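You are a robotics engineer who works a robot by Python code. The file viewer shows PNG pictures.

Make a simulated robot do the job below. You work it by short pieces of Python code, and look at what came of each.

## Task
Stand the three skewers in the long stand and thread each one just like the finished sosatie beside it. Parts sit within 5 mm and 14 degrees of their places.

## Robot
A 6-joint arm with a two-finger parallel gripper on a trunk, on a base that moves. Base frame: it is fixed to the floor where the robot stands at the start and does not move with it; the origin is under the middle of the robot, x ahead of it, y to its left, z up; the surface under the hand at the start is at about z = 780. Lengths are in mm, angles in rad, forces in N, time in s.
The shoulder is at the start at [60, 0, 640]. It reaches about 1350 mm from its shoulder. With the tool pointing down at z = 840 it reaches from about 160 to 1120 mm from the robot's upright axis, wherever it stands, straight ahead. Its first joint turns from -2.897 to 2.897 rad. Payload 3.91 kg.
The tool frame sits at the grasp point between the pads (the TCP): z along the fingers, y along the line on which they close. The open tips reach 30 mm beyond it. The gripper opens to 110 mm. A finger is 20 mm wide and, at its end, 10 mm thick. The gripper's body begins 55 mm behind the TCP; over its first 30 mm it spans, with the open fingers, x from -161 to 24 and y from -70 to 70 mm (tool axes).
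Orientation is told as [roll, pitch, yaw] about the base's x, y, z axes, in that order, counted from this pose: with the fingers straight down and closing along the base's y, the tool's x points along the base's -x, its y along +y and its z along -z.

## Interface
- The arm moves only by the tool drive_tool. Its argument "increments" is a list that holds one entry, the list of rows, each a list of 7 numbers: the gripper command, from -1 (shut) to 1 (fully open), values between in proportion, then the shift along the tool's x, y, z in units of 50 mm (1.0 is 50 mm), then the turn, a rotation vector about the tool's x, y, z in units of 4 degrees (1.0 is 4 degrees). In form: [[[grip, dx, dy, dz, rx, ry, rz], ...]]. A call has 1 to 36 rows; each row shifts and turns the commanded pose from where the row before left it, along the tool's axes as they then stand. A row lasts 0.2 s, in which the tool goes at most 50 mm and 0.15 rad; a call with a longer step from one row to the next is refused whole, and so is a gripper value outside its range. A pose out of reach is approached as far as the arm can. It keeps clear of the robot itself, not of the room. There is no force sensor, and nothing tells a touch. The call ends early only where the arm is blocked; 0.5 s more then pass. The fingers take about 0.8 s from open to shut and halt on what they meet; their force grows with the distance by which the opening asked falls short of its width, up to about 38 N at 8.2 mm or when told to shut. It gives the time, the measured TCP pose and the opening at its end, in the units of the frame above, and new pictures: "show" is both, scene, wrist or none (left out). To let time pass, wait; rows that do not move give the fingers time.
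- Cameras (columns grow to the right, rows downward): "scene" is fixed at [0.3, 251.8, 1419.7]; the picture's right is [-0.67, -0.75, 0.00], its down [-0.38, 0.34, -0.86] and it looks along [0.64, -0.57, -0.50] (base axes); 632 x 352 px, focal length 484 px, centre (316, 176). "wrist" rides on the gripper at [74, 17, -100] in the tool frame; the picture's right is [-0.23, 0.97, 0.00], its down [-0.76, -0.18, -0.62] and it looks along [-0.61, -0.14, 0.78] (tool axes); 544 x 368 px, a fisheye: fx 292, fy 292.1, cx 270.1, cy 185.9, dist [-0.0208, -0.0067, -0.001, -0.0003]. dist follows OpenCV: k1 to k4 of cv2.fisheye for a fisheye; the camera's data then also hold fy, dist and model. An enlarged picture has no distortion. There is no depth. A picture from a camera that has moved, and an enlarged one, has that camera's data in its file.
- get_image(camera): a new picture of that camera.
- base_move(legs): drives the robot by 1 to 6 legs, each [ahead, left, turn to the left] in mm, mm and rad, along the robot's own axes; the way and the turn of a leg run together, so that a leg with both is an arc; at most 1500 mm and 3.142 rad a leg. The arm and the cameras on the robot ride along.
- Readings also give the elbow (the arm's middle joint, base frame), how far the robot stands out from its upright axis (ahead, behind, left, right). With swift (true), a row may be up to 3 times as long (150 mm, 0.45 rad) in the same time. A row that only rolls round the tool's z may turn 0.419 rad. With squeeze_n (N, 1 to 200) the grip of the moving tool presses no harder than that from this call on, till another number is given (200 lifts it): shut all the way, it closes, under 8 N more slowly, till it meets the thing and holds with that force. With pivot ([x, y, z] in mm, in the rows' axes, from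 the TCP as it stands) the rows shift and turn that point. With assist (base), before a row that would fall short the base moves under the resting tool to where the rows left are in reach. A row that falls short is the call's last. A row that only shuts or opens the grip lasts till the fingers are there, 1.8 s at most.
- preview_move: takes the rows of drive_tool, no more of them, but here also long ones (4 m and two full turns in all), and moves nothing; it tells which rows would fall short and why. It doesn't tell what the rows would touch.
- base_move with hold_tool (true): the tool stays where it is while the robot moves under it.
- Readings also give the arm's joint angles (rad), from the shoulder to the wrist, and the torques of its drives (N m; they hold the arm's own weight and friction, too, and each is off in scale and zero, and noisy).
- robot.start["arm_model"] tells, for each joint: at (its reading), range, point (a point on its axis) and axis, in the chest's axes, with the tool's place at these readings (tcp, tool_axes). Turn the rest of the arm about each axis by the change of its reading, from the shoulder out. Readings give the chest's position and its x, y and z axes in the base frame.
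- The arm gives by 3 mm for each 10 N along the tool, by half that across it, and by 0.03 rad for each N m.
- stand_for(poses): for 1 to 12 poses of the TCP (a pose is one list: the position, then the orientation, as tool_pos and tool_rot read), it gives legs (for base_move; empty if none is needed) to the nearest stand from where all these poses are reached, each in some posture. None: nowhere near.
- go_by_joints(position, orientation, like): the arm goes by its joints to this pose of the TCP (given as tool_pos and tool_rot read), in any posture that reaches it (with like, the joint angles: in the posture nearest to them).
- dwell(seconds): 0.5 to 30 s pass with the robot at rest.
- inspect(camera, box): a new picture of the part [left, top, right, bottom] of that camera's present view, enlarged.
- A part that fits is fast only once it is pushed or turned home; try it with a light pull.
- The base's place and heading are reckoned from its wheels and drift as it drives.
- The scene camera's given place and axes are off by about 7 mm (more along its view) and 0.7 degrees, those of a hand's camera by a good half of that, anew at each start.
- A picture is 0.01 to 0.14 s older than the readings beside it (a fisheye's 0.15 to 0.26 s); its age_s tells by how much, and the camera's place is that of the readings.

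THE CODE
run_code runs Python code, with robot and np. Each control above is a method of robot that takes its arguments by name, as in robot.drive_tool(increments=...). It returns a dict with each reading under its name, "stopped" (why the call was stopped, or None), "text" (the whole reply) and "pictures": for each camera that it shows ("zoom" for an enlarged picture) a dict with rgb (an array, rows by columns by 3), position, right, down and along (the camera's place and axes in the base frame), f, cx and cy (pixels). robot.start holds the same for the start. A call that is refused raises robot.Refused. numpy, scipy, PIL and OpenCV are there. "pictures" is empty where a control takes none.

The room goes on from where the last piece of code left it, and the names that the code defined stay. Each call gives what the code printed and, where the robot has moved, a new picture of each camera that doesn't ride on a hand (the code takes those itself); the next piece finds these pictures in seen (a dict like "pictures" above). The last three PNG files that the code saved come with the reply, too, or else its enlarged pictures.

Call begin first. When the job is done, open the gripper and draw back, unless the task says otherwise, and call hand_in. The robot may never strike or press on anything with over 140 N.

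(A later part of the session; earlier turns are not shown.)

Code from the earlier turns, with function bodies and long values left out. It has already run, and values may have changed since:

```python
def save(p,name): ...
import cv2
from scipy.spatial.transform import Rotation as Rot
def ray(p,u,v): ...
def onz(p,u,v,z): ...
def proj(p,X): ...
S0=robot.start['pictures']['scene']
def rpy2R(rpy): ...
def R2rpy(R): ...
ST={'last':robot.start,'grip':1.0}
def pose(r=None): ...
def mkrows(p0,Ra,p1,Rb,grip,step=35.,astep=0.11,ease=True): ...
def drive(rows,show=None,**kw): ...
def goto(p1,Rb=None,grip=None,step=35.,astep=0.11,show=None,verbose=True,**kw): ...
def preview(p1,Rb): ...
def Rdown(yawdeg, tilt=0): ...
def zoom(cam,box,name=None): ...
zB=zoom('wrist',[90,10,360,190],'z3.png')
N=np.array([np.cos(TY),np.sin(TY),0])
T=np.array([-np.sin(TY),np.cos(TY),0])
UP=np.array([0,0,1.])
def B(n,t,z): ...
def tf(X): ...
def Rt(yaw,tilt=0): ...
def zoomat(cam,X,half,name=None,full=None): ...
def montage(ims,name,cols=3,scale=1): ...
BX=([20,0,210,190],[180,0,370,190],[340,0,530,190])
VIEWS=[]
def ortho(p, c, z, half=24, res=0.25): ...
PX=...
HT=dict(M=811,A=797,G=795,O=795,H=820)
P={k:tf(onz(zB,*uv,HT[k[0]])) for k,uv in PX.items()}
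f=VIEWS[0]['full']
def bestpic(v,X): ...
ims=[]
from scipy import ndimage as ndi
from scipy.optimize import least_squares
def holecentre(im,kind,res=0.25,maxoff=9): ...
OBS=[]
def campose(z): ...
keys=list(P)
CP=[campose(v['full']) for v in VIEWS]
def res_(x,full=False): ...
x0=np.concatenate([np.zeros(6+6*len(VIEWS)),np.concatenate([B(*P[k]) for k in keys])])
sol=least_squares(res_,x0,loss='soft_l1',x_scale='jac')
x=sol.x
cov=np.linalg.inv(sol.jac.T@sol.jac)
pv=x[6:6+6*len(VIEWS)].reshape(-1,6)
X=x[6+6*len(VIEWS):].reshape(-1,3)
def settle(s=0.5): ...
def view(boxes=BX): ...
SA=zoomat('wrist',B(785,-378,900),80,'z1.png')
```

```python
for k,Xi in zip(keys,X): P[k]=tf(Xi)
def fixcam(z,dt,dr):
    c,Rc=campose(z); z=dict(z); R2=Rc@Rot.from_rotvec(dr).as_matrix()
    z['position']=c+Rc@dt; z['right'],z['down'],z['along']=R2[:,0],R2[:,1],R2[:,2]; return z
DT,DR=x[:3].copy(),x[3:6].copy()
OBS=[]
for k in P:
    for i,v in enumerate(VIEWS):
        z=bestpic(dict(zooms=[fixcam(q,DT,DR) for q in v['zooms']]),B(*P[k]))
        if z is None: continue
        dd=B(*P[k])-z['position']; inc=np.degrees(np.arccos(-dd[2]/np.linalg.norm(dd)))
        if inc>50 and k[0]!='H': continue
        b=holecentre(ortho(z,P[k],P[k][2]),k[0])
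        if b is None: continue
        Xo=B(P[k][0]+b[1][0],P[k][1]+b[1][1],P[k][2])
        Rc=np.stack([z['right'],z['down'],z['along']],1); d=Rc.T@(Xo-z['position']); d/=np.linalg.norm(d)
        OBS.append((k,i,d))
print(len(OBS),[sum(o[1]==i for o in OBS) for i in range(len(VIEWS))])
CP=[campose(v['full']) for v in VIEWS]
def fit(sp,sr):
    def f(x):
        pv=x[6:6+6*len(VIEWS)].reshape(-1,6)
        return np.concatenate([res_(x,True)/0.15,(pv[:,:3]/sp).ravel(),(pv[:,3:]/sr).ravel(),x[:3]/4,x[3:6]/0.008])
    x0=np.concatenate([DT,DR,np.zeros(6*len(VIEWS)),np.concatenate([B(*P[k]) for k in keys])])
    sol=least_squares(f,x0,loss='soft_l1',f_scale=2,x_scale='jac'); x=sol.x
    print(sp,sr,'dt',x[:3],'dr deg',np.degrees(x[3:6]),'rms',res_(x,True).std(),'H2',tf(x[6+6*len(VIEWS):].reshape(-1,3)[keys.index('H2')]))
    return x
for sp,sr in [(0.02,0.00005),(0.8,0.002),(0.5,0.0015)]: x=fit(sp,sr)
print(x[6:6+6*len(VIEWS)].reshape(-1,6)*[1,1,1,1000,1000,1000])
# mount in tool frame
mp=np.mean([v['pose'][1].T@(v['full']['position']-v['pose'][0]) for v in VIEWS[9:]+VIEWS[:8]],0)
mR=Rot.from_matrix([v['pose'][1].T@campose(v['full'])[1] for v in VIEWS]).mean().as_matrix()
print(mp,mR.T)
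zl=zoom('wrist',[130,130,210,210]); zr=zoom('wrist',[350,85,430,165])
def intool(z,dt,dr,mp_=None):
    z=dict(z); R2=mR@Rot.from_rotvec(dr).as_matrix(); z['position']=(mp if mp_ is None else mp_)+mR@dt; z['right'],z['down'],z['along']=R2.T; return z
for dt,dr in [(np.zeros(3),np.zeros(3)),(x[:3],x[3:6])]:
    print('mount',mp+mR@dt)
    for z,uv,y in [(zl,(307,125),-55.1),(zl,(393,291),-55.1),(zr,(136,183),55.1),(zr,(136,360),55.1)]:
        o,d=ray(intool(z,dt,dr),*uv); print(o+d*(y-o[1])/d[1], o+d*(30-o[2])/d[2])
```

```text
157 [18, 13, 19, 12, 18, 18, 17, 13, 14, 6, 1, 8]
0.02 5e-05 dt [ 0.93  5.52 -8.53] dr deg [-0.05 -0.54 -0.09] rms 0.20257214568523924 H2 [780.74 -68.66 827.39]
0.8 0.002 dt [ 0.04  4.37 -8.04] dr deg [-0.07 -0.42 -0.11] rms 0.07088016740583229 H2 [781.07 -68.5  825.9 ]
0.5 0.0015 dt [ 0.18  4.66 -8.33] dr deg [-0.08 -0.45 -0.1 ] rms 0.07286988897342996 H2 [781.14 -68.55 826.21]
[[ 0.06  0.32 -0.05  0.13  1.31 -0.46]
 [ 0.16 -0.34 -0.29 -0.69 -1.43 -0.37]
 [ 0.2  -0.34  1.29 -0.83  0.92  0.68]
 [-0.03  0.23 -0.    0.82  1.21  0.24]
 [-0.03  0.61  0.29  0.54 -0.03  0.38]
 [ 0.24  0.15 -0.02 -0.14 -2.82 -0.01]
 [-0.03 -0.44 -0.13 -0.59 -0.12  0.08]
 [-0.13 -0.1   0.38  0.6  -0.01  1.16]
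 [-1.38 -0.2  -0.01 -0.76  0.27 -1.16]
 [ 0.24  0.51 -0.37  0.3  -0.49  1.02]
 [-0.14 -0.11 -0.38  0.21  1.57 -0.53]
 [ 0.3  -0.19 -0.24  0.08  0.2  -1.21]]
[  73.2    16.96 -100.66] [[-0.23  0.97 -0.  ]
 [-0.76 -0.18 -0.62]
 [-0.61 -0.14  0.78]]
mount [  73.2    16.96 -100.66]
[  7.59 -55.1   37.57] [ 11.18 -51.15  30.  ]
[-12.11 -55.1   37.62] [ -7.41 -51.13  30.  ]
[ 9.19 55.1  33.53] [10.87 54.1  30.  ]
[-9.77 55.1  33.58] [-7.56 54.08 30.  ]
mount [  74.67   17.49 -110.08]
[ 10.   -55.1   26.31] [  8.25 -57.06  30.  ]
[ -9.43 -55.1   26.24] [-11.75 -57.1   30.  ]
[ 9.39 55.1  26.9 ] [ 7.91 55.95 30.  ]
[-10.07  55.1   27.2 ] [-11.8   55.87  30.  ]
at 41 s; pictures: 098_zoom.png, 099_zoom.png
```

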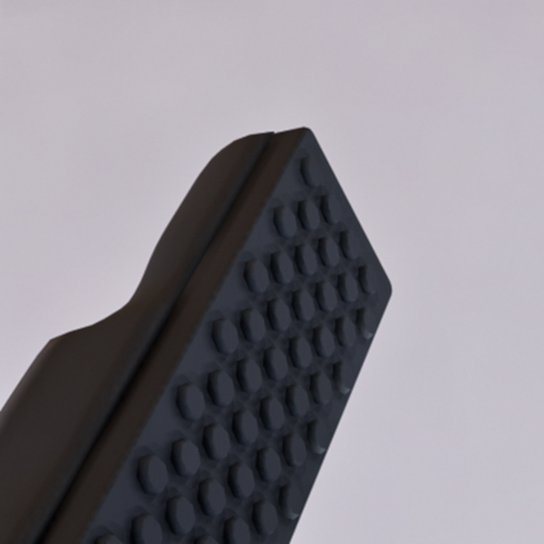

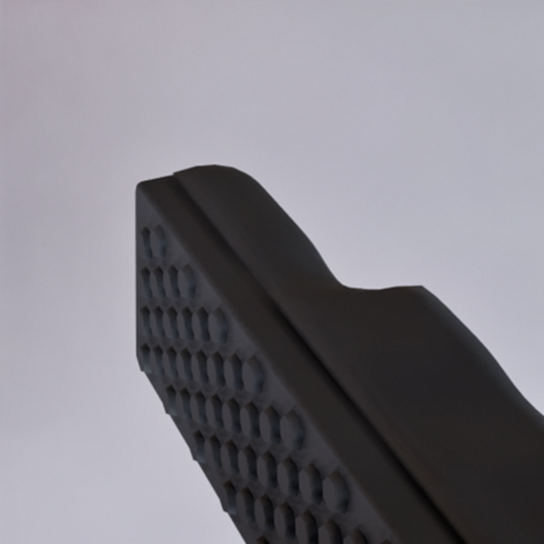

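```python
DT,DR=x[:3].copy(),x[3:6].copy()
X=x[6+6*len(VIEWS):].reshape(-1,3)
for k,Xi in zip(keys,X): P[k]=tf(Xi); print(k,P[k])
PV=x[6:6+6*len(VIEWS)].reshape(-1,6)
def fixv(z,i):
    z=fixcam(z,DT,DR); e=PV[i]; Re=Rot.from_rotvec(e[3:]).as_matrix()
    z['position']=z['position']+e[:3]
    for a in('right','down','along'): z[a]=Re@z[a]
    return z
FV=[dict(full=fixv(v['full'],i),zooms=[fixv(z,i) for z in v['zooms']]) for i,v in enumerate(VIEWS)]
# scene camera
zs=[zoom('scene',b) for b in ([245,180,375,252],[320,205,450,277],[380,185,510,257],[320,230,450,302])]
ims=[];SO=[]
for k in keys:
    for z in zs:
        u=proj(z,B(*P[k]))[0]
        if 40<u[0]<590 and 30<u[1]<320:
            im=ortho(z,P[k],P[k][2],half=36); b=holecentre(im,k[0],maxoff=22); ims.append(im)
            if b is not None:
                Xo=B(P[k][0]+b[1][0],P[k][1]+b[1][1],P[k][2]); Rc=campose(z)[1]; d=Rc.T@(Xo-z['position']); SO.append((k,d/np.linalg.norm(d))); print(k,b)
            break
montage(ims,'m.png',cols=7,scale=0.6)
def vis(z,c,half,res,zz): 
    return ortho(z,c,zz,half,res)
ims=[ortho(bestpic(FV[i],B(620,25,800)),(620,25),803,half=110,res=0.4) for i in (1,2,3,8)]
montage(ims,'m2.png',cols=2)
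```

```text
M1 [ 539.46 -123.49  817.86]
M2 [ 575.91 -225.06  817.94]
M3 [ 579.94 -334.96  818.19]
M4 [ 580.13 -380.24  818.7 ]
M5 [ 678.53 -170.74  818.27]
A1 [650.1  -66.38 801.92]
A2 [ 579.74 -175.71  801.69]
A3 [ 543.88 -283.67  801.66]
A4 [ 679.85 -214.62  802.21]
A5 [ 655.53 -273.5   802.07]
A6 [ 638.51 -345.2   802.37]
G1 [573.53 -64.97 799.81]
G2 [ 629.08 -208.24  800.02]
G3 [ 669.54 -123.75  800.09]
O1 [ 590.68 -123.53  799.8 ]
O2 [ 588.96 -286.34  799.85]
M6 [ 689.55 -377.65  818.55]
O3 [ 688.17 -332.38  800.45]
H3 [ 769.66 -157.88  826.41]
H2 [781.14 -68.55 826.21]
H1 [792.54  20.76 825.97]
M1 (np.float64(15.323173297642402), array([-15.18,   2.08]), np.float64(35.1875))
M3 (np.float64(21.891966158456313), array([-20.31,   8.16]), np.float64(45.3125))
A2 (np.float64(16.377334969232457), array([-16.11,   2.93]), np.float64(30.0))
G1 (np.float64(13.645395293039606), array([-13.64,   0.26]), np.float64(45.0625))
G2 (np.float64(17.985180938112535), array([-17.72,   3.05]), np.float64(51.8125))
G3 (np.float64(15.995134385691854), array([-15.99,   0.41]), np.float64(49.125))
O1 (np.float64(14.912086636133797), array([-14.86,   1.26]), np.float64(48.0))
H3 (np.float64(19.306712607754292), array([-19.31,   0.17]), np.float64(208.5))
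H2 (np.float64(17.19783342714727), array([-17.03,  -2.41]), np.float64(211.5))
H1 (np.float64(15.289725949294374), array([-14.55,  -4.7 ]), np.float64(211.4375))
at 41 s; pictures: m.png, m2.png
```

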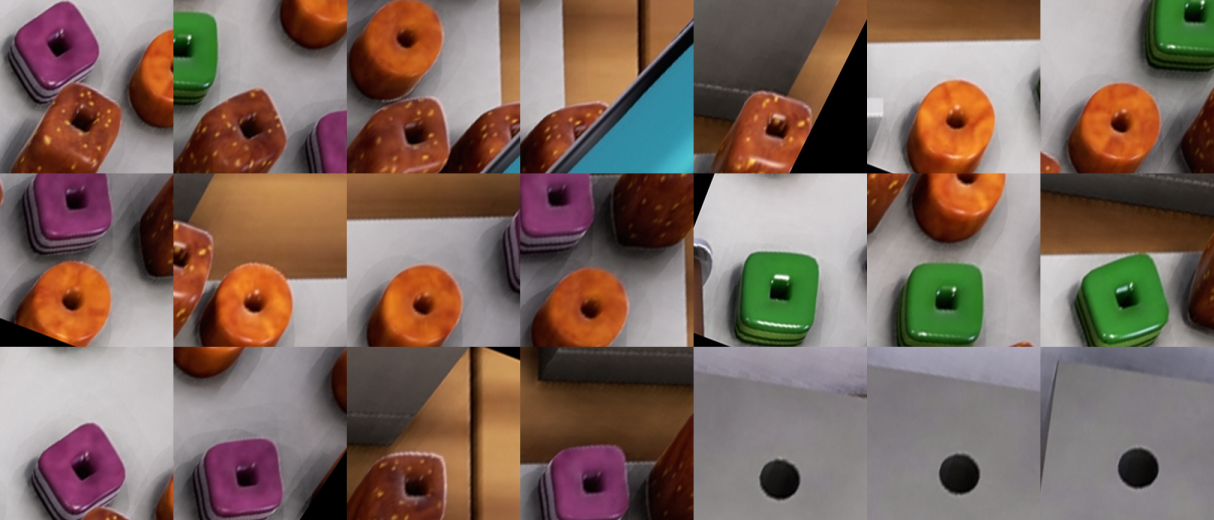

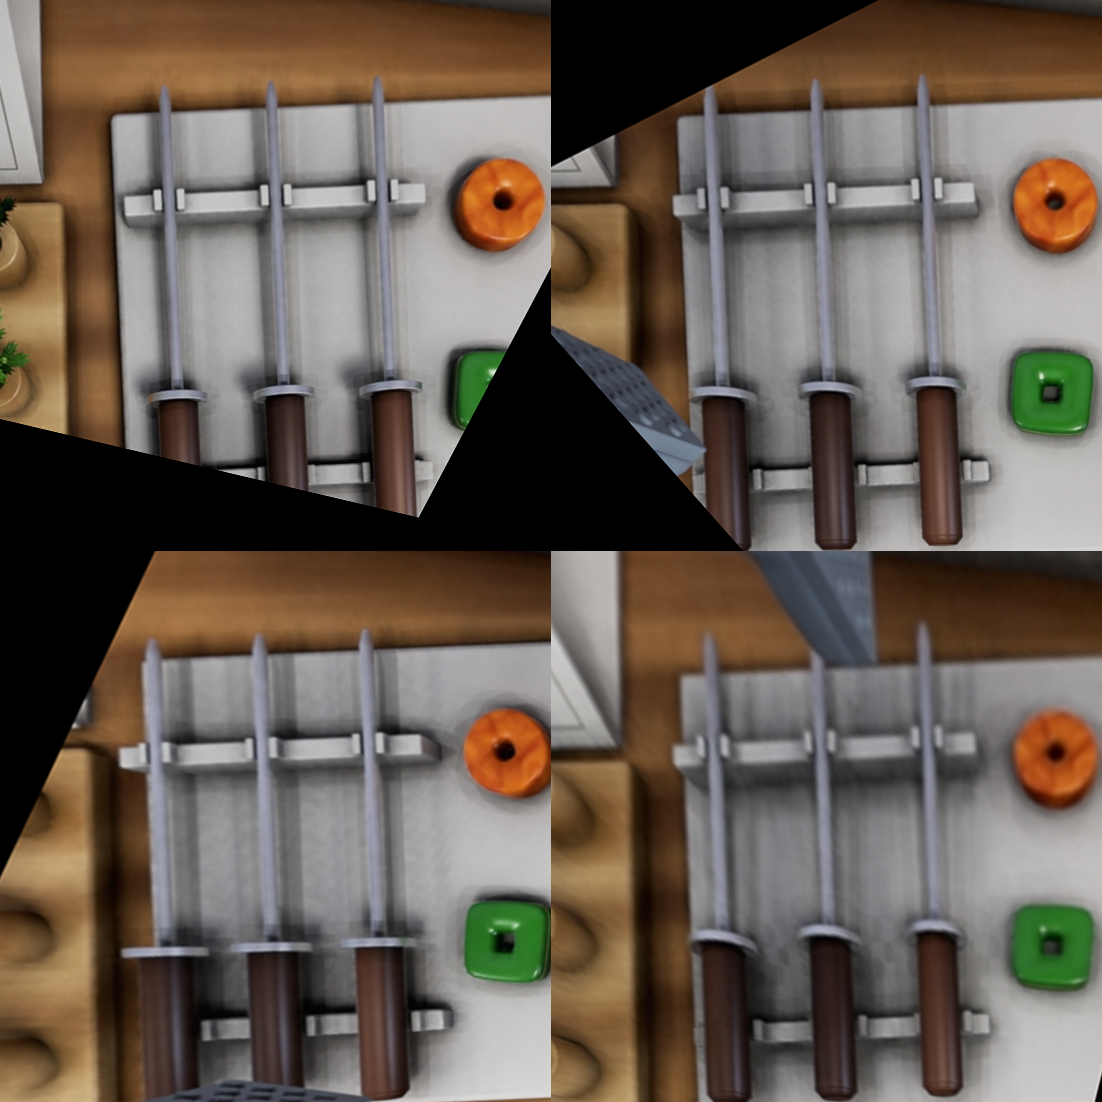

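```python
def tri(rays):
    A=np.zeros((3,3));b=np.zeros(3)
    for o,d in rays: M=np.eye(3)-np.outer(d,d); A+=M; b+=M@o
    X=np.linalg.solve(A,b); return X,[float(np.round(np.linalg.norm(np.cross(X-o,d)),2)) for o,d in rays]
def oray(i,col,row,c=(620,25),z=803,half=110,res=0.4):
    o=FV[i]['full']['position']; Xo=B(c[0]+half-row*res,c[1]+half-col*res,z); d=Xo-o; return o,d/np.linalg.norm(d)
for n,obs in dict(t1=[(1,165,86),(2,158,87),(3,151,87),(8,157,81)],t2=[(1,271,81),(2,264,79),(3,258,83)],t3=[(1,377,76),(2,370,73),(3,365,78),(8,370,71)],
   e3=[(2,391,545),(3,386,547),(8,391,544)],trayc=[(1,111,113),(2,126,116),(3,143,109),(8,128,124)]).items():
    Xx,e=tri([oray(*o) for o in obs]); print(n,tf(Xx),e)
# scene fit
c0,Rc0=campose(zs[0])
def fs(y):
    c=c0+Rc0@y[:3]; Rc=Rc0@Rot.from_rotvec(y[3:]).as_matrix(); out=[]
    for k,d in SO:
        q=Rc.T@(B(*P[k])-c); out.append((q/np.linalg.norm(q)-d)*np.linalg.norm(q)/(0.3 if k[0]=='H' else 0.7))
    return np.concatenate(out+[y[:3]/[7,7,14],y[3:]/0.012])
ss=least_squares(fs,np.zeros(6),loss='soft_l1'); print(ss.x[:3],np.degrees(ss.x[3:]),fs(ss.x)[:-6].std())
SDT,SDR=ss.x[:3],ss.x[3:]
def fix(z,cam): return fixcam(z,DT,DR) if cam=='wrist' else fixcam(z,SDT,SDR)
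ims=[ortho(fix(S0,'scene'),(700,-150),783,half=260,res=0.6),ortho(FV[0]['full'],(700,-150),783,half=260,res=0.6),ortho(FV[5]['full'],(700,-150),783,half=260,res=0.6),ortho(FV[7]['full'],(700,-150),783,half=260,res=0.6)]
montage(ims,'m2.png',cols=2)
```

```text
t1 [692.51  69.02 808.29] [0.18, 0.7, 0.47, 0.22]
t2 [694.64  27.22 808.28] [0.16, 0.25, 0.11]
t3 [696.86 -14.47 808.07] [0.28, 0.48, 0.33, 0.14]
e3 [511.76 -22.17 806.65] [0.01, 0.11, 0.12]
trayc [691.8   92.02 789.64] [0.33, 0.08, 0.28, 0.26]
[-5.84 -7.52 -6.56] [ 0.07 -0.16 -0.95] 0.18520256162996612
at 41 s; pictures: m2.png
```

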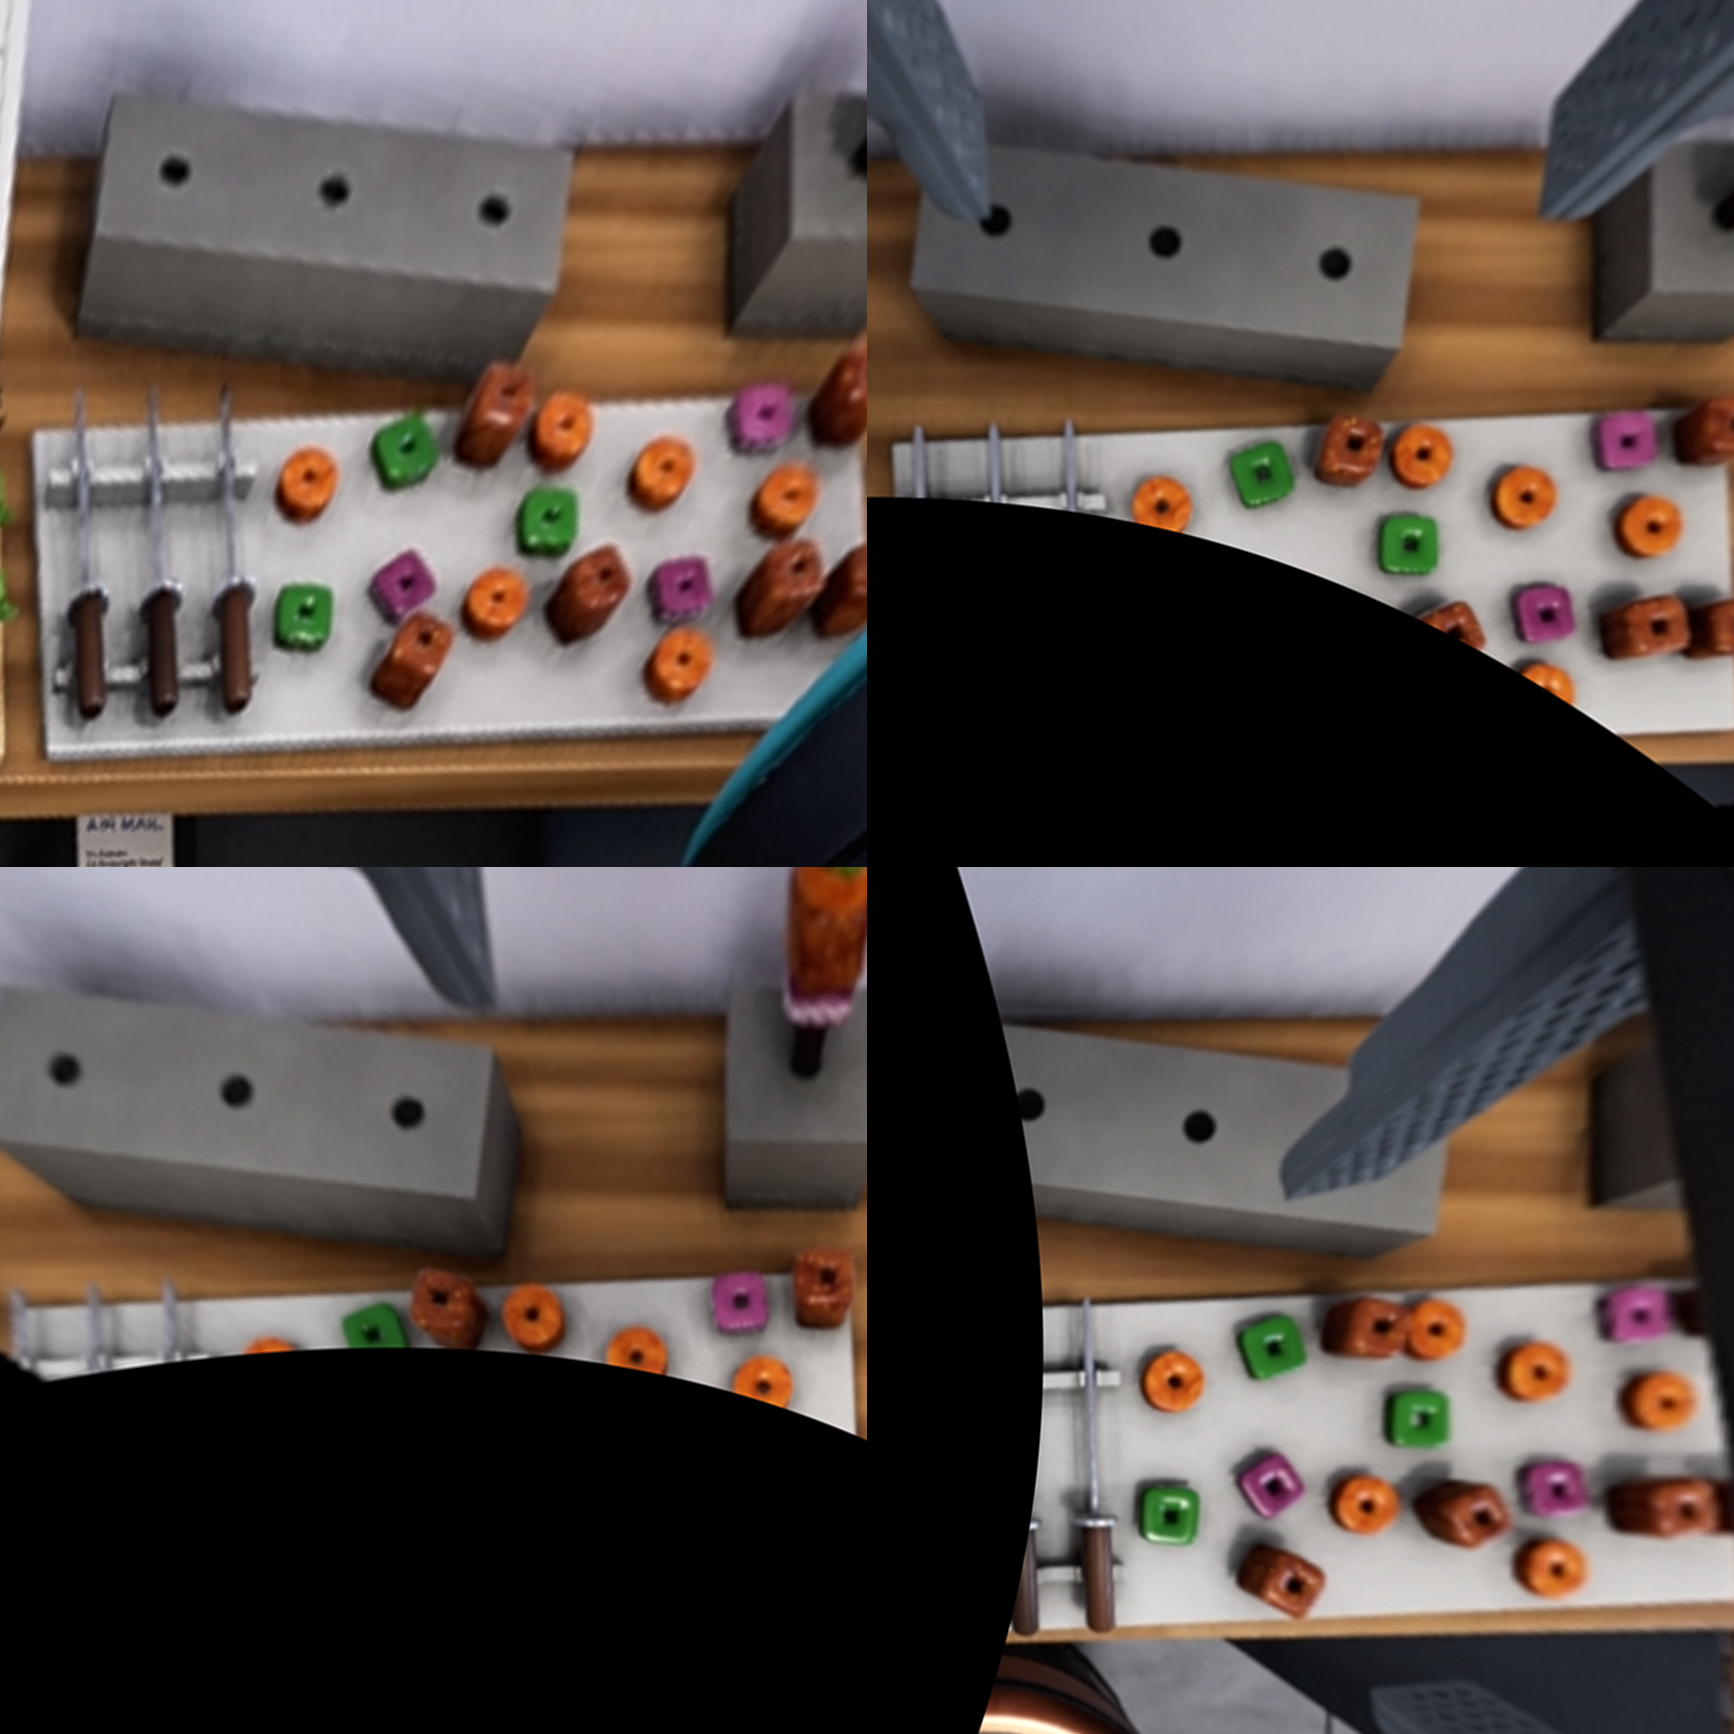

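```python
def Z(cam,box,name=None): return fix(zoom(cam,box,name),cam)
def full(cam): return fix(robot.get_image(camera=cam)['pictures'][cam],cam)
def planeimg(z,org,ax_r,ax_d,r0,r1,d0,d1,res=0.5,grid=20):
    rr,dd=np.meshgrid(np.arange(r0,r1,res),np.arange(d0,d1,res))
    X=org+rr[...,None]*ax_r+dd[...,None]*ax_d
    uv=proj(z,X.reshape(-1,3)).reshape(*rr.shape,2).astype(np.float32)
    im=cv2.remap(np.asarray(z['rgb']).astype(np.uint8),uv[...,0],uv[...,1],cv2.INTER_CUBIC).copy()
    if grid:
        ov=im.copy()
        for g in range(int(np.ceil(r0/grid))*grid,int(r1),grid):
            c=int(round((g-r0)/res)); cv2.line(ov,(c,0),(c,im.shape[0]),(255,255,0) if g else (255,0,0),1); cv2.putText(im,str(g),(c+1,10),0,0.33,(255,0,0),1)
        for g in range(int(np.ceil(d0/grid))*grid,int(d1),grid):
            c=int(round((g-d0)/res)); cv2.line(ov,(0,c),(im.shape[1],c),(255,255,0) if g else (255,0,0),1); cv2.putText(im,str(g),(1,c-1),0,0.33,(255,0,0),1)
        im=cv2.addWeighted(im,0.7,ov,0.3,0)
    return im
goto(B(560,-200,1020),Rt(0,10))
pt=B(570,0,1000); sc=fix(S0,'scene')['position']; d=pt+[0,0,80]-sc; d/=np.linalg.norm(d)
ims=[]
for sgn in (-1,1):
    y=sgn*d; zt=-UP-(-UP@y)*y; zt/=np.linalg.norm(zt); Rs=np.stack([np.cross(y,zt),y,zt],1)
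    if sgn==1: goto(pt,Rt(0,0))
    print(preview(pt,Rs)); goto(pt,Rs); settle(); p,R=pose()
    z=fix(zoomat('scene',p-R[:,2]*80,85),'scene')
    ims.append(planeimg(z,p,R[:,0],R[:,2],-200,140,-240,50,0.4))
montage(ims,'m.png',cols=2)
```

```text
at [ 452.2 -386.7 1018.8] err [ 1.07  0.7  -1.2 ] rerr(deg) [-0.04  0.05  0.08] gap 110.2 t 42.8
every row is in reach
at [ 530.5 -203.4 1002.3] err [-1.64  0.87  2.3 ] rerr(deg) [-0.23 -0.   -0.09] gap 110.2 t 46.4
at [ 532.7 -204.6  999.5] err [ 0.56 -0.33 -0.5 ] rerr(deg) [-0.05  0.02  0.32] gap 110.2 t 50.5
every row is in reach
at [ 531.4 -204.2  998.8] err [-0.74  0.07 -1.2 ] rerr(deg) [0.01 0.09 0.12] gap 110.2 t 55.1
at 56 s; pictures: scene, m.png
```

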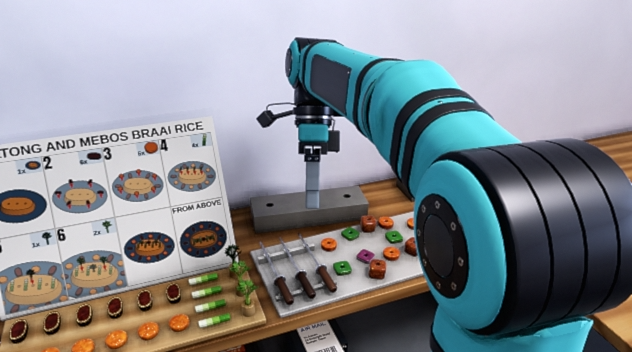

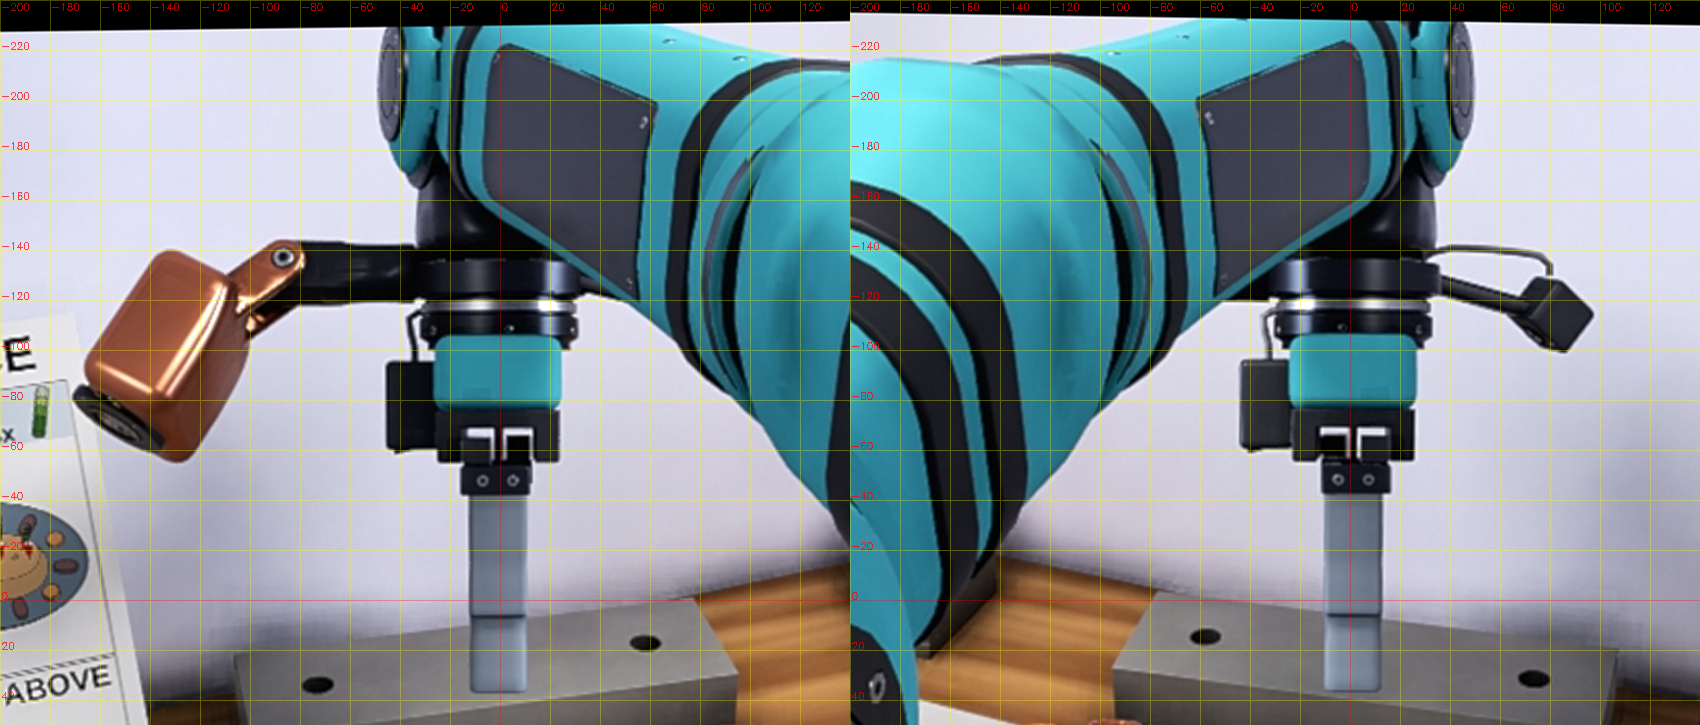

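```python
goto(pt,Rt(0,0))
xx=-d; zt=-UP-(-UP@xx)*xx; zt/=np.linalg.norm(zt); Rs=np.stack([xx,np.cross(zt,xx),zt],1)
goto(pt,Rs); settle(); p,R=pose()
z=fix(zoomat('scene',p-R[:,2]*80,85),'scene')
ims=[planeimg(z,p,-R[:,1],R[:,2],-120,120,-240,50,0.4)]
def grip(g,**kw):
    r=drive([[float(g),0,0,0,0,0,0]],**kw); return r
def gap2g(mm): return 2*mm/110.2-1
FZ=[]
for gp in (110.2,70,36,14):
    grip(gap2g(gp)); r=settle(); print(r['finger_gap'])
    zz=[]
    for s in (-1,1):
        u,v=proj(intool(VIEWS[0]['full'],DT,DR),np.array([0,s*gp/2,28]))[0]
        zz.append(zoom('wrist',[u-40,v-40,u+40,v+40]))
    FZ.append((r['finger_gap'],zz))
    if gp==36:
        z=fix(zoomat('scene',p-R[:,2]*80,85),'scene')
        ims.append(planeimg(z,p,-R[:,1],R[:,2],-120,120,-240,50,0.4))
montage(ims,'m.png',cols=2)
montage([f[1][0] for f in FZ]+[f[1][1] for f in FZ],'m2.png',cols=4,scale=0.75)
```

```text
at [ 533.1 -204.  1001.5] err [0.96 0.27 1.5 ] rerr(deg) [-0.28 -0.08  0.03] gap 110.2 t 60.2
at [ 532.6 -206.2  998.7] err [ 0.46 -1.93 -1.3 ] rerr(deg) [-0.03 -0.03  0.07] gap 110.2 t 62.4
110.2
69.9
36.2
13.9
at 67 s; pictures: scene, m.png, m2.png
```

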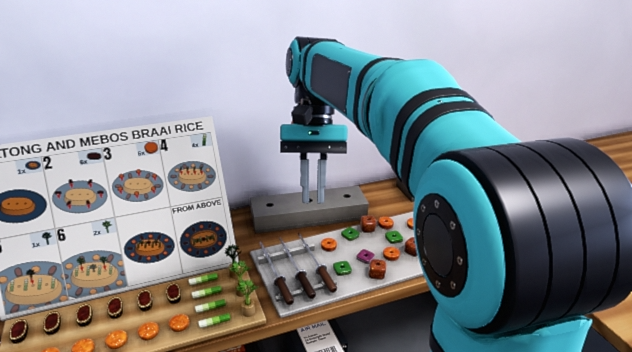

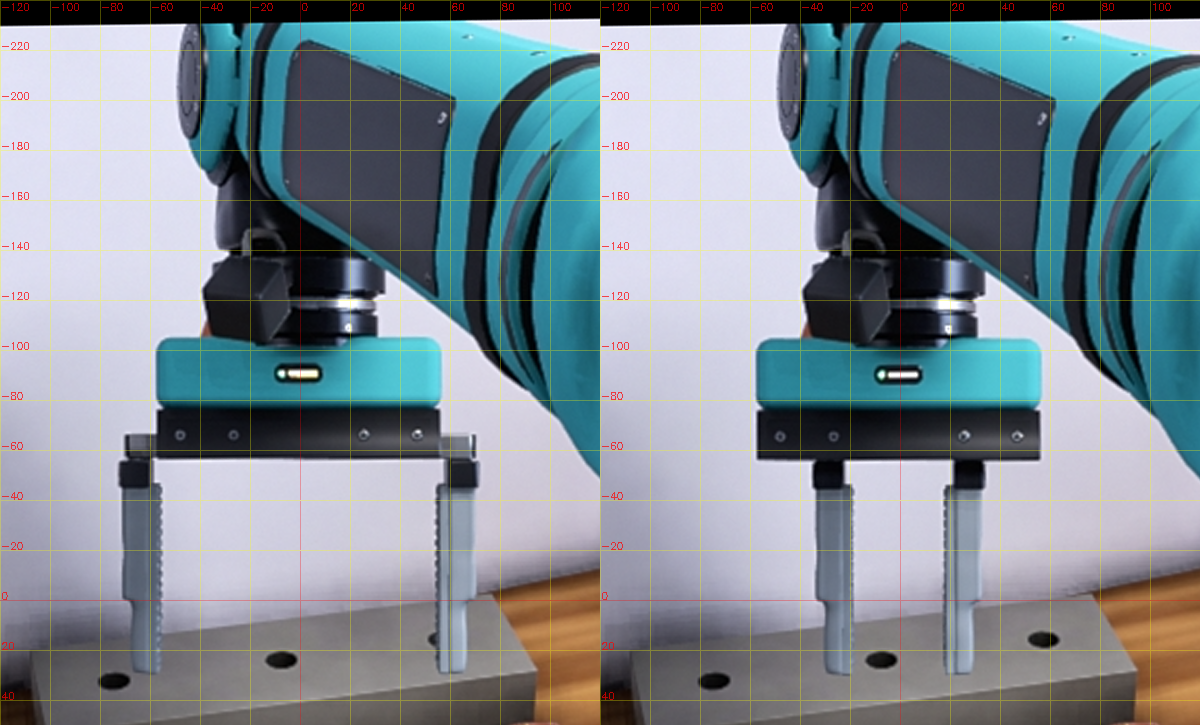

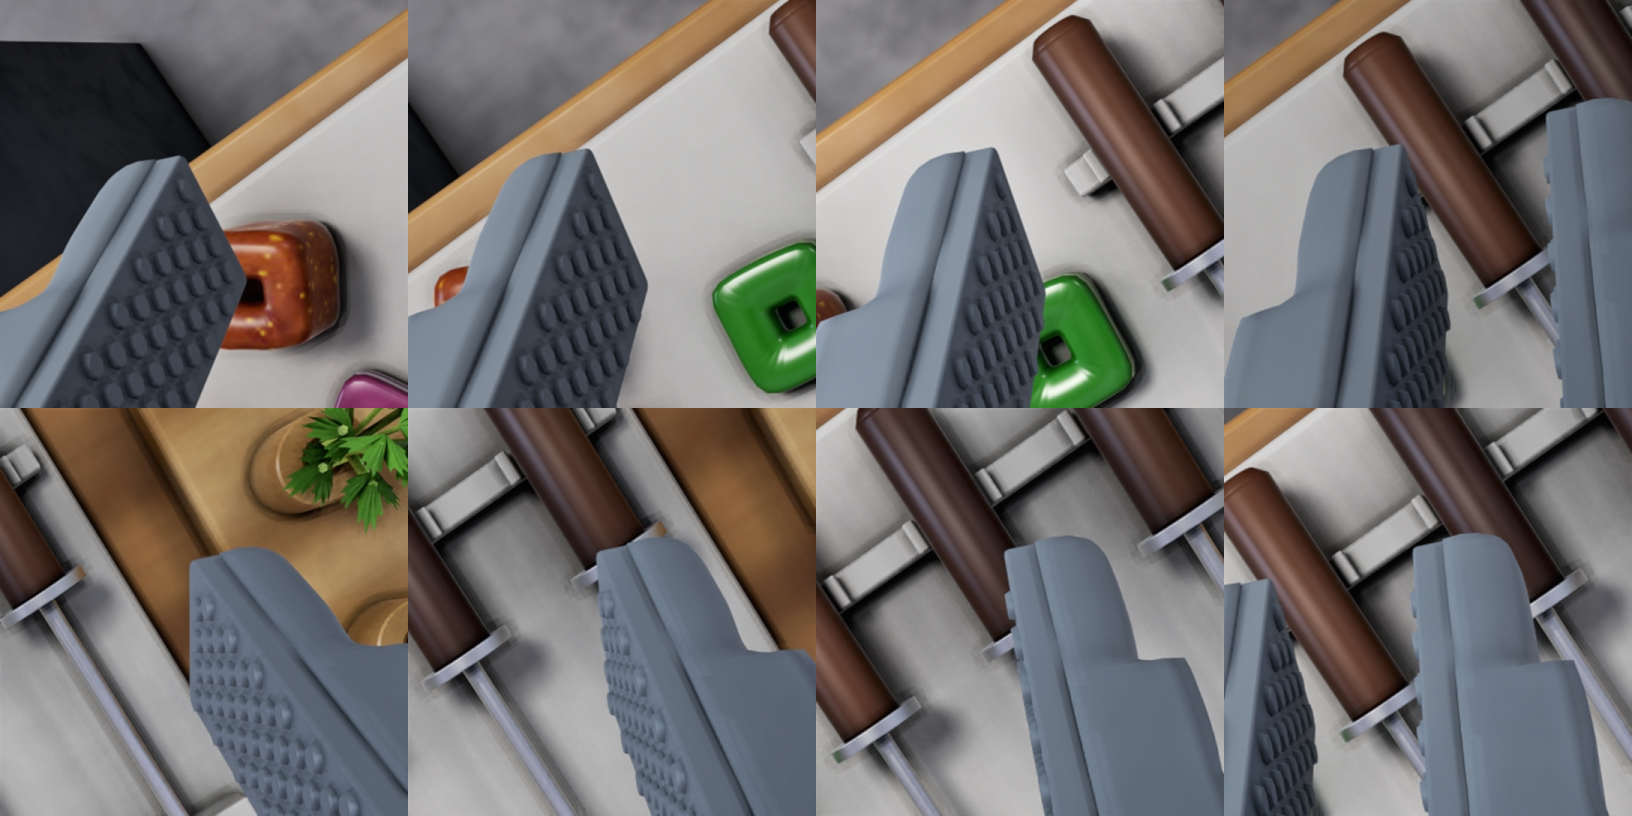

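```python
picks={0:[(183,155),(182,148),(181,146),(176,144)],1:[(190,155),(190,144),(188,141),(189,139)]}
for s,sg in ((0,-1),(1,1)):
    rays=[]
    for (gp,zz),uv in zip(FZ,picks[s]):
        o,dd=ray(intool(zz[s],DT,DR),uv[0]/0.75,uv[1]/0.75); rays.append((o-np.array([0,sg*gp/2,0]),dd))
    print(tri(rays))
# sample tip
zS=fix(SA,'wrist'); zS2=Z('scene',[380,110,470,210])
print(tf(onz(zS,283,108,826.5)))
hs=onz(zS,283,108,826.5); o,dd=ray(zS,355,502); s=((hs-o)@N)/(dd@N); print('tip',tf(o+s*dd))
goto(pt,Rt(0,0),grip=gap2g(30))
SKT={1:np.array([692.5,69.0]),2:np.array([694.6,27.2]),3:np.array([696.9,-14.5])}
SKA=np.degrees(np.arctan2(7.7,185.1)); print(SKA)
TIP=np.array([0,0,30.])
def gotip(pt_t,R,**kw):   # place the centre of the fingertips' edge, table frame
    return goto(B(*pt_t)-R@TIP,R,**kw)
u=np.array([np.cos(np.radians(SKA)),np.sin(np.radians(SKA))])
g=SKT[3]-u*83
Rg=Rt(SKA,-15)
gotip([*g,850],Rg); settle()
w=full('wrist'); save(w,'w.png'); z=Z('wrist',[170,0,390,220],'z1.png')
```

```text
(array([ 8.46, -1.4 , 29.24]), [0.05, 0.09, 0.4, 0.27])
(array([ 8.64,  0.56, 28.62]), [0.29, 0.23, 0.24, 0.11])
[ 796.52 -363.84  826.5 ]
tip [ 796.52 -364.22  977.68]
at [ 530.3 -203.5 1000.8] err [-1.84  0.77  0.8 ] rerr(deg) [-0.11  0.04 -0.03] gap 30.0 t 69.4
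2.3820814803724346
at [ 574.8 -240.7  877.4] err [ 0.68 -1.44 -1.58] rerr(deg) [ 0.28 -0.2  -0.38] gap 30.0 t 71.2
at 72 s; pictures: scene, w.png, z1.png
```

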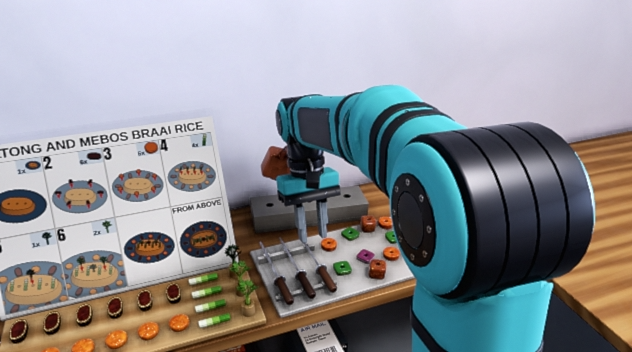

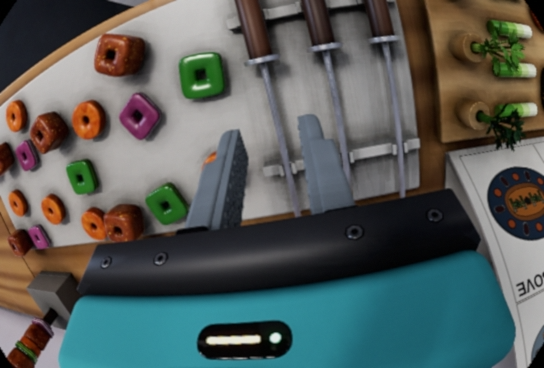

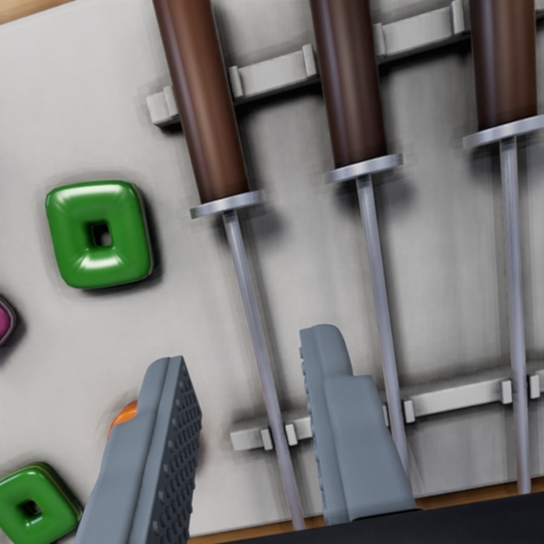

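```python
DT=DT+mR.T@np.array([0.6,0.3,1.0])
for k in P: P[k]=P[k]-[0,0,1.0]
SDT=SDT+Rc0.T@np.array([0,0,-1.0])
MP=mp+mR@DT; MR=mR@Rot.from_rotvec(DR).as_matrix(); print(MP)
def tool_from_cam(z):
    c,Rc=campose(z); R=Rc@MR.T; return c-R@MP,R
p0,Ra=pose(); cur=(p0.copy(),Ra.copy())
def g1meas():
    z=Z('wrist',[150,20,260,130]); zz=dict(z); 
    # camera pose as dead-reckoned
    zz['position']=cur[0]+cur[1]@MP; zz['right'],zz['down'],zz['along']=(cur[1]@MR).T
    a=holecentre(ortho(zz,P['G1'],P['G1'][2]),'G'); b=holecentre(ortho(z,P['G1'],P['G1'][2]),'G')
    pc,Rc=tool_from_cam(z); pm,Rm=pose()
    print('vis(dead)',a[1],'vis(camreading)',b[1],'| read-dead',tf(pm-cur[0]),'cam-dead',tf(pc-cur[0]),'rot',np.degrees(Rot.from_matrix(Rm@cur[1].T).as_rotvec()),np.degrees(Rot.from_matrix(Rc@cur[1].T).as_rotvec()))
g1meas()
for dv in [(2,0,0),(0,2,0),(-2,-2,0),(0,0,15),(0,0,-15),(-10,10,0),(10,-10,0),(1,0,0),(-1,0,0),(0,0,0)]:
    p1=cur[0]+B(*dv); drive(mkrows(cur[0],cur[1],p1,cur[1],ST['grip'])); cur=(p1,cur[1]); settle(); print(dv,end=' '); g1meas()
montage([w],'m.png',cols=1,scale=0.3)
```

```text
[  75.27   17.79 -109.08]
vis(dead) [-1.    0.93] vis(camreading) [-1.03  1.92] | read-dead [0. 0. 0.] cam-dead [-0.05  1.11 -0.03] rot [0. 0. 0.] [-0.    0.05  0.1 ]
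(2, 0, 0) vis(dead) [-0.46  0.66] vis(camreading) [-0.23 -0.38] | read-dead [0.05 0.25 1.3 ] cam-dead [ 0.15 -0.15  2.65] rot [0. 0. 0.] [-0.04 -0.04  0.11]
(0, 2, 0) vis(dead) [-0.47  0.75] vis(camreading) [0.41 0.7 ] | read-dead [ 0.59 -0.36  1.6 ] cam-dead [0.78 0.58 1.44] rot [0. 0. 0.] [-0.04 -0.01  0.14]
(-2, -2, 0) vis(dead) [-1.11  0.3 ] vis(camreading) [-1.44 -0.5 ] | read-dead [1.06 2.55 1.2 ] cam-dead [-0.17 -0.17  0.93] rot [0. 0. 0.] [-0.08  0.19  0.09]
(0, 0, 15) vis(dead) [-0.27  0.26] vis(camreading) [-0.09 -0.12] | read-dead [0.63 0.88 2.1 ] cam-dead [0.42 0.34 1.72] rot [0. 0. 0.] [-0.03  0.16  0.04]
(0, 0, -15) vis(dead) [-0.01  1.59] vis(camreading) [-0.46  1.75] | read-dead [-0.4 -0.9  2.8] cam-dead [-0.5   1.14  2.5 ] rot [0. 0. 0.] [-0.04  0.04  0.19]
(-10, 10, 0) vis(dead) [-0.16  2.12] vis(camreading) [-0.55  0.71] | read-dead [-0.22 -0.11  2.3 ] cam-dead [-0.37 -0.18  2.65] rot [0. 0. 0.] [-0.08  0.15  0.08]
(10, -10, 0) vis(dead) [0.4  2.32] vis(camreading) [-0.88  0.42] | read-dead [-0.26 -1.28  3.1 ] cam-dead [-1.06 -0.5   3.81] rot [0. 0. 0.] [-0.02  0.17  0.1 ]
(1, 0, 0) vis(dead) [-0.09  1.73] vis(camreading) [-1.18 -0.09] | read-dead [-0.81 -0.78  1.8 ] cam-dead [-0.94 -0.43  3.57] rot [0. 0. 0.] [-0.09  0.13  0.1 ]
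(-1, 0, 0) vis(dead) [-0.37  1.37] vis(camreading) [-1.76  0.94] | read-dead [0.12 0.26 1.8 ] cam-dead [-1.44  0.52  2.69] rot [0. 0. 0.] [-0.    0.02  0.16]
(0, 0, 0) vis(dead) [-0.38  1.4 ] vis(camreading) [-1.78  0.96] | read-dead [0.15 0.17 1.8 ] cam-dead [-1.44  0.51  2.69] rot [0. 0. 0.] [-0.    0.03  0.16]
at 82 s; pictures: scene, m.png
```

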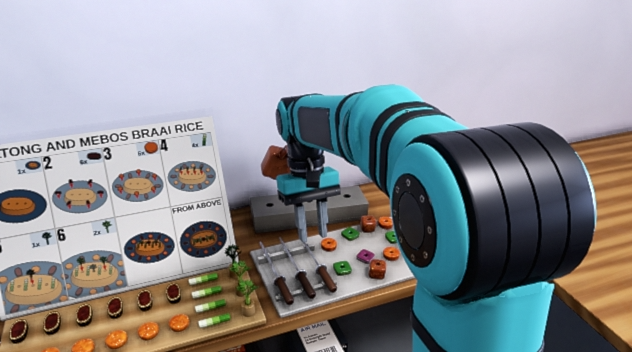

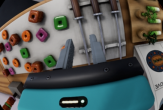

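```python
def rel(frm,p1,Rb=None,grip=None,step=20.,astep=0.1,**kw):
    Rb=frm[1] if Rb is None else Rb
    return drive(mkrows(frm[0],frm[1],np.array(p1,float),Rb,ST['grip'] if grip is None else grip,step,astep),**kw)
def tipt(pR=None):
    p,R=pR or pose(); return tf(p+R@TIP)
def blade_line(z,k,zz=807.0,rng=(-115,-70),show=None):
    # straightened picture along skewer k; returns lateral offset and angle
    org=B(*SKT[k],zz); U=u[0]*N+u[1]*T; V=np.cross(UP,U)
    im=planeimg(z,org,-V,-U,-20,20,-10,195,0.2,grid=0)
    s=im.astype(float); s=s[...,2]-s[...,0]
    pts=[]
    for a in np.arange(rng[0],rng[1],5.):
        r0=int((-a-5+10)/0.2); row=ndi.gaussian_filter1d(s[r0:r0+25].mean(0),1.5); row=row-np.median(row)
        sc_=np.convolve(row,np.ones(25)/25,'same'); sc_[:60]=0; sc_[-60:]=0; c=np.argmax(sc_); seg=np.clip(row[c-20:c+21],0,None); seg=np.minimum(seg,0.6*sc_[c])
        pts.append((a+2.5,-((c-20+(seg*np.arange(41)).sum()/seg.sum())*0.2-20)))
    pts=np.array(pts); co=np.polyfit(pts[:,0]+83,pts[:,1],1)
    return co,pts,im
z=Z('wrist',[170,0,390,220]); co,pts,im=blade_line(z,3); print(co,pts.T)
fr=tool_from_cam(z); print(tipt(fr),tipt())
montage([planeimg(z,B(*SKT[3],807),-np.cross(UP,u[0]*N+u[1]*T),-(u[0]*N+u[1]*T),-40,40,20,190,0.25,grid=10)],'m.png',cols=1)
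```

```text
[0.01 1.03] [[-112.5  -107.5  -102.5   -97.5   -92.5   -87.5   -82.5   -77.5   -72.5 ]
 [   0.85    0.86    0.89    0.89    0.9     0.94    0.99    1.06    1.23]]
[613.92 -18.04 850.6 ] [615.53 -18.37 849.71]
at 82 s; pictures: m.png
```

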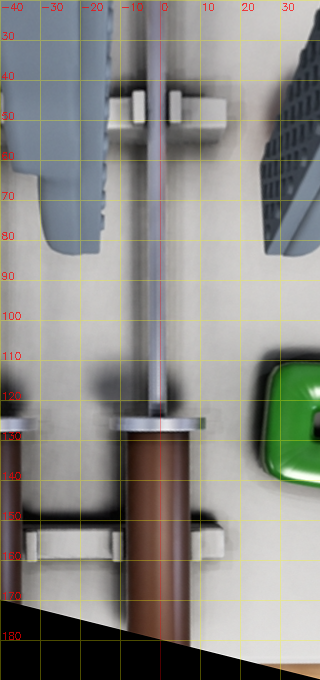

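```python
v_=np.array([-u[1],u[0]])
g=SKT[3]-u*87+v_*co[1]
rel(fr,B(*g,815)-Rg@TIP,Rg,grip=gap2g(24)); settle()
z=Z('wrist',[170,0,390,220]); fr=tool_from_cam(z); co,pts,im=blade_line(z,3,rng=(-120,-95)); print(co,pts.T,tipt(fr),tipt())
g=SKT[3]-u*87+v_*pts[:,1].mean()
rel(fr,B(*g,797)-Rg@TIP,Rg,step=10); settle()
z=Z('wrist',[200,40,350,190],'z1.png'); print(tipt(tool_from_cam(z)),tipt())
zoomat('scene',B(*g,830),35,'z2.png');
```

```text
[-0.    0.48] [[-117.5  -112.5  -107.5  -102.5   -97.5 ]
 [   0.68    0.57    0.56    0.56    0.57]] [610.33 -16.94 814.29] [610.8  -17.27 814.34]
[610.53 -16.41 796.56] [610.16 -16.44 796.44]
at 86 s; pictures: scene, z1.png, z2.png
```

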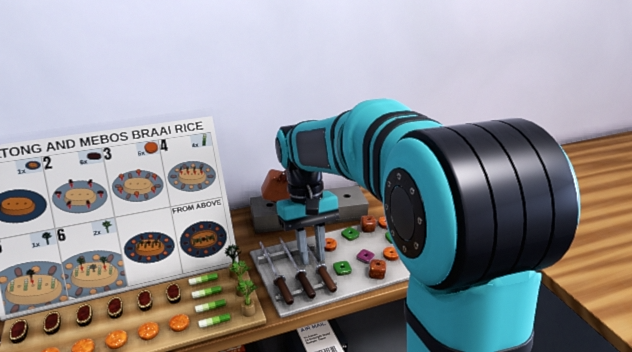

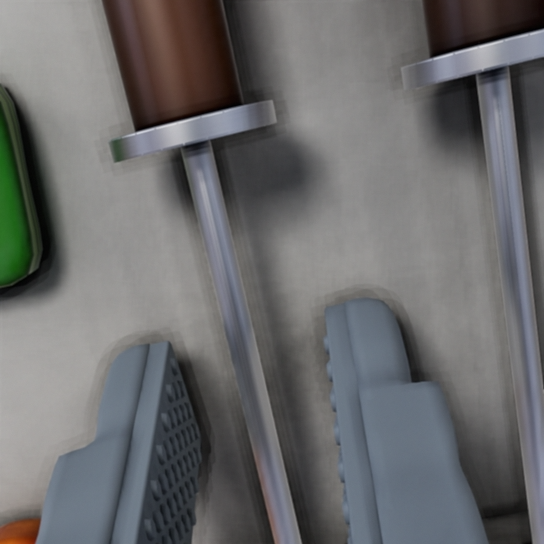

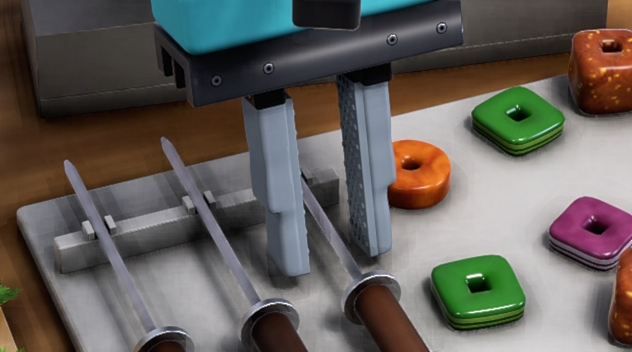

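```python
fr=tool_from_cam(z); co,pts,im=blade_line(z,3,rng=(-120,-98)); print(pts.T)
g=SKT[3]-u*87+v_*pts[:,1].mean(); dlt=(B(*g,797)-(fr[0]+fr[1]@TIP)); print('delta',tf(dlt))
rel(fr,B(*g,797)-fr[1]@TIP); 
grip(gap2g(9)); r=grip(-1); r=settle(); print(r['finger_gap'])
z0=Z('wrist',[200,0,370,170])
p,R=pose(); rel((p,R),p+[0,0,15],step=6); p,R=pose(); rel((p,R),p+[0,0,60]); r=settle(); print(r['finger_gap'])
z=Z('wrist',[200,0,370,170]); montage([z0,z],'m.png',cols=2)
zoomat('scene',pose()[0]-[0,0,30],45,'z2.png');
```

```text
[[-117.5  -112.5  -107.5  -102.5   -97.5 ]
 [   1.25    1.2     1.16    1.21    1.17]]
delta [-0.6  -0.51  0.44]
3.0
3.0
at 92 s; pictures: scene, m.png, z2.png
```

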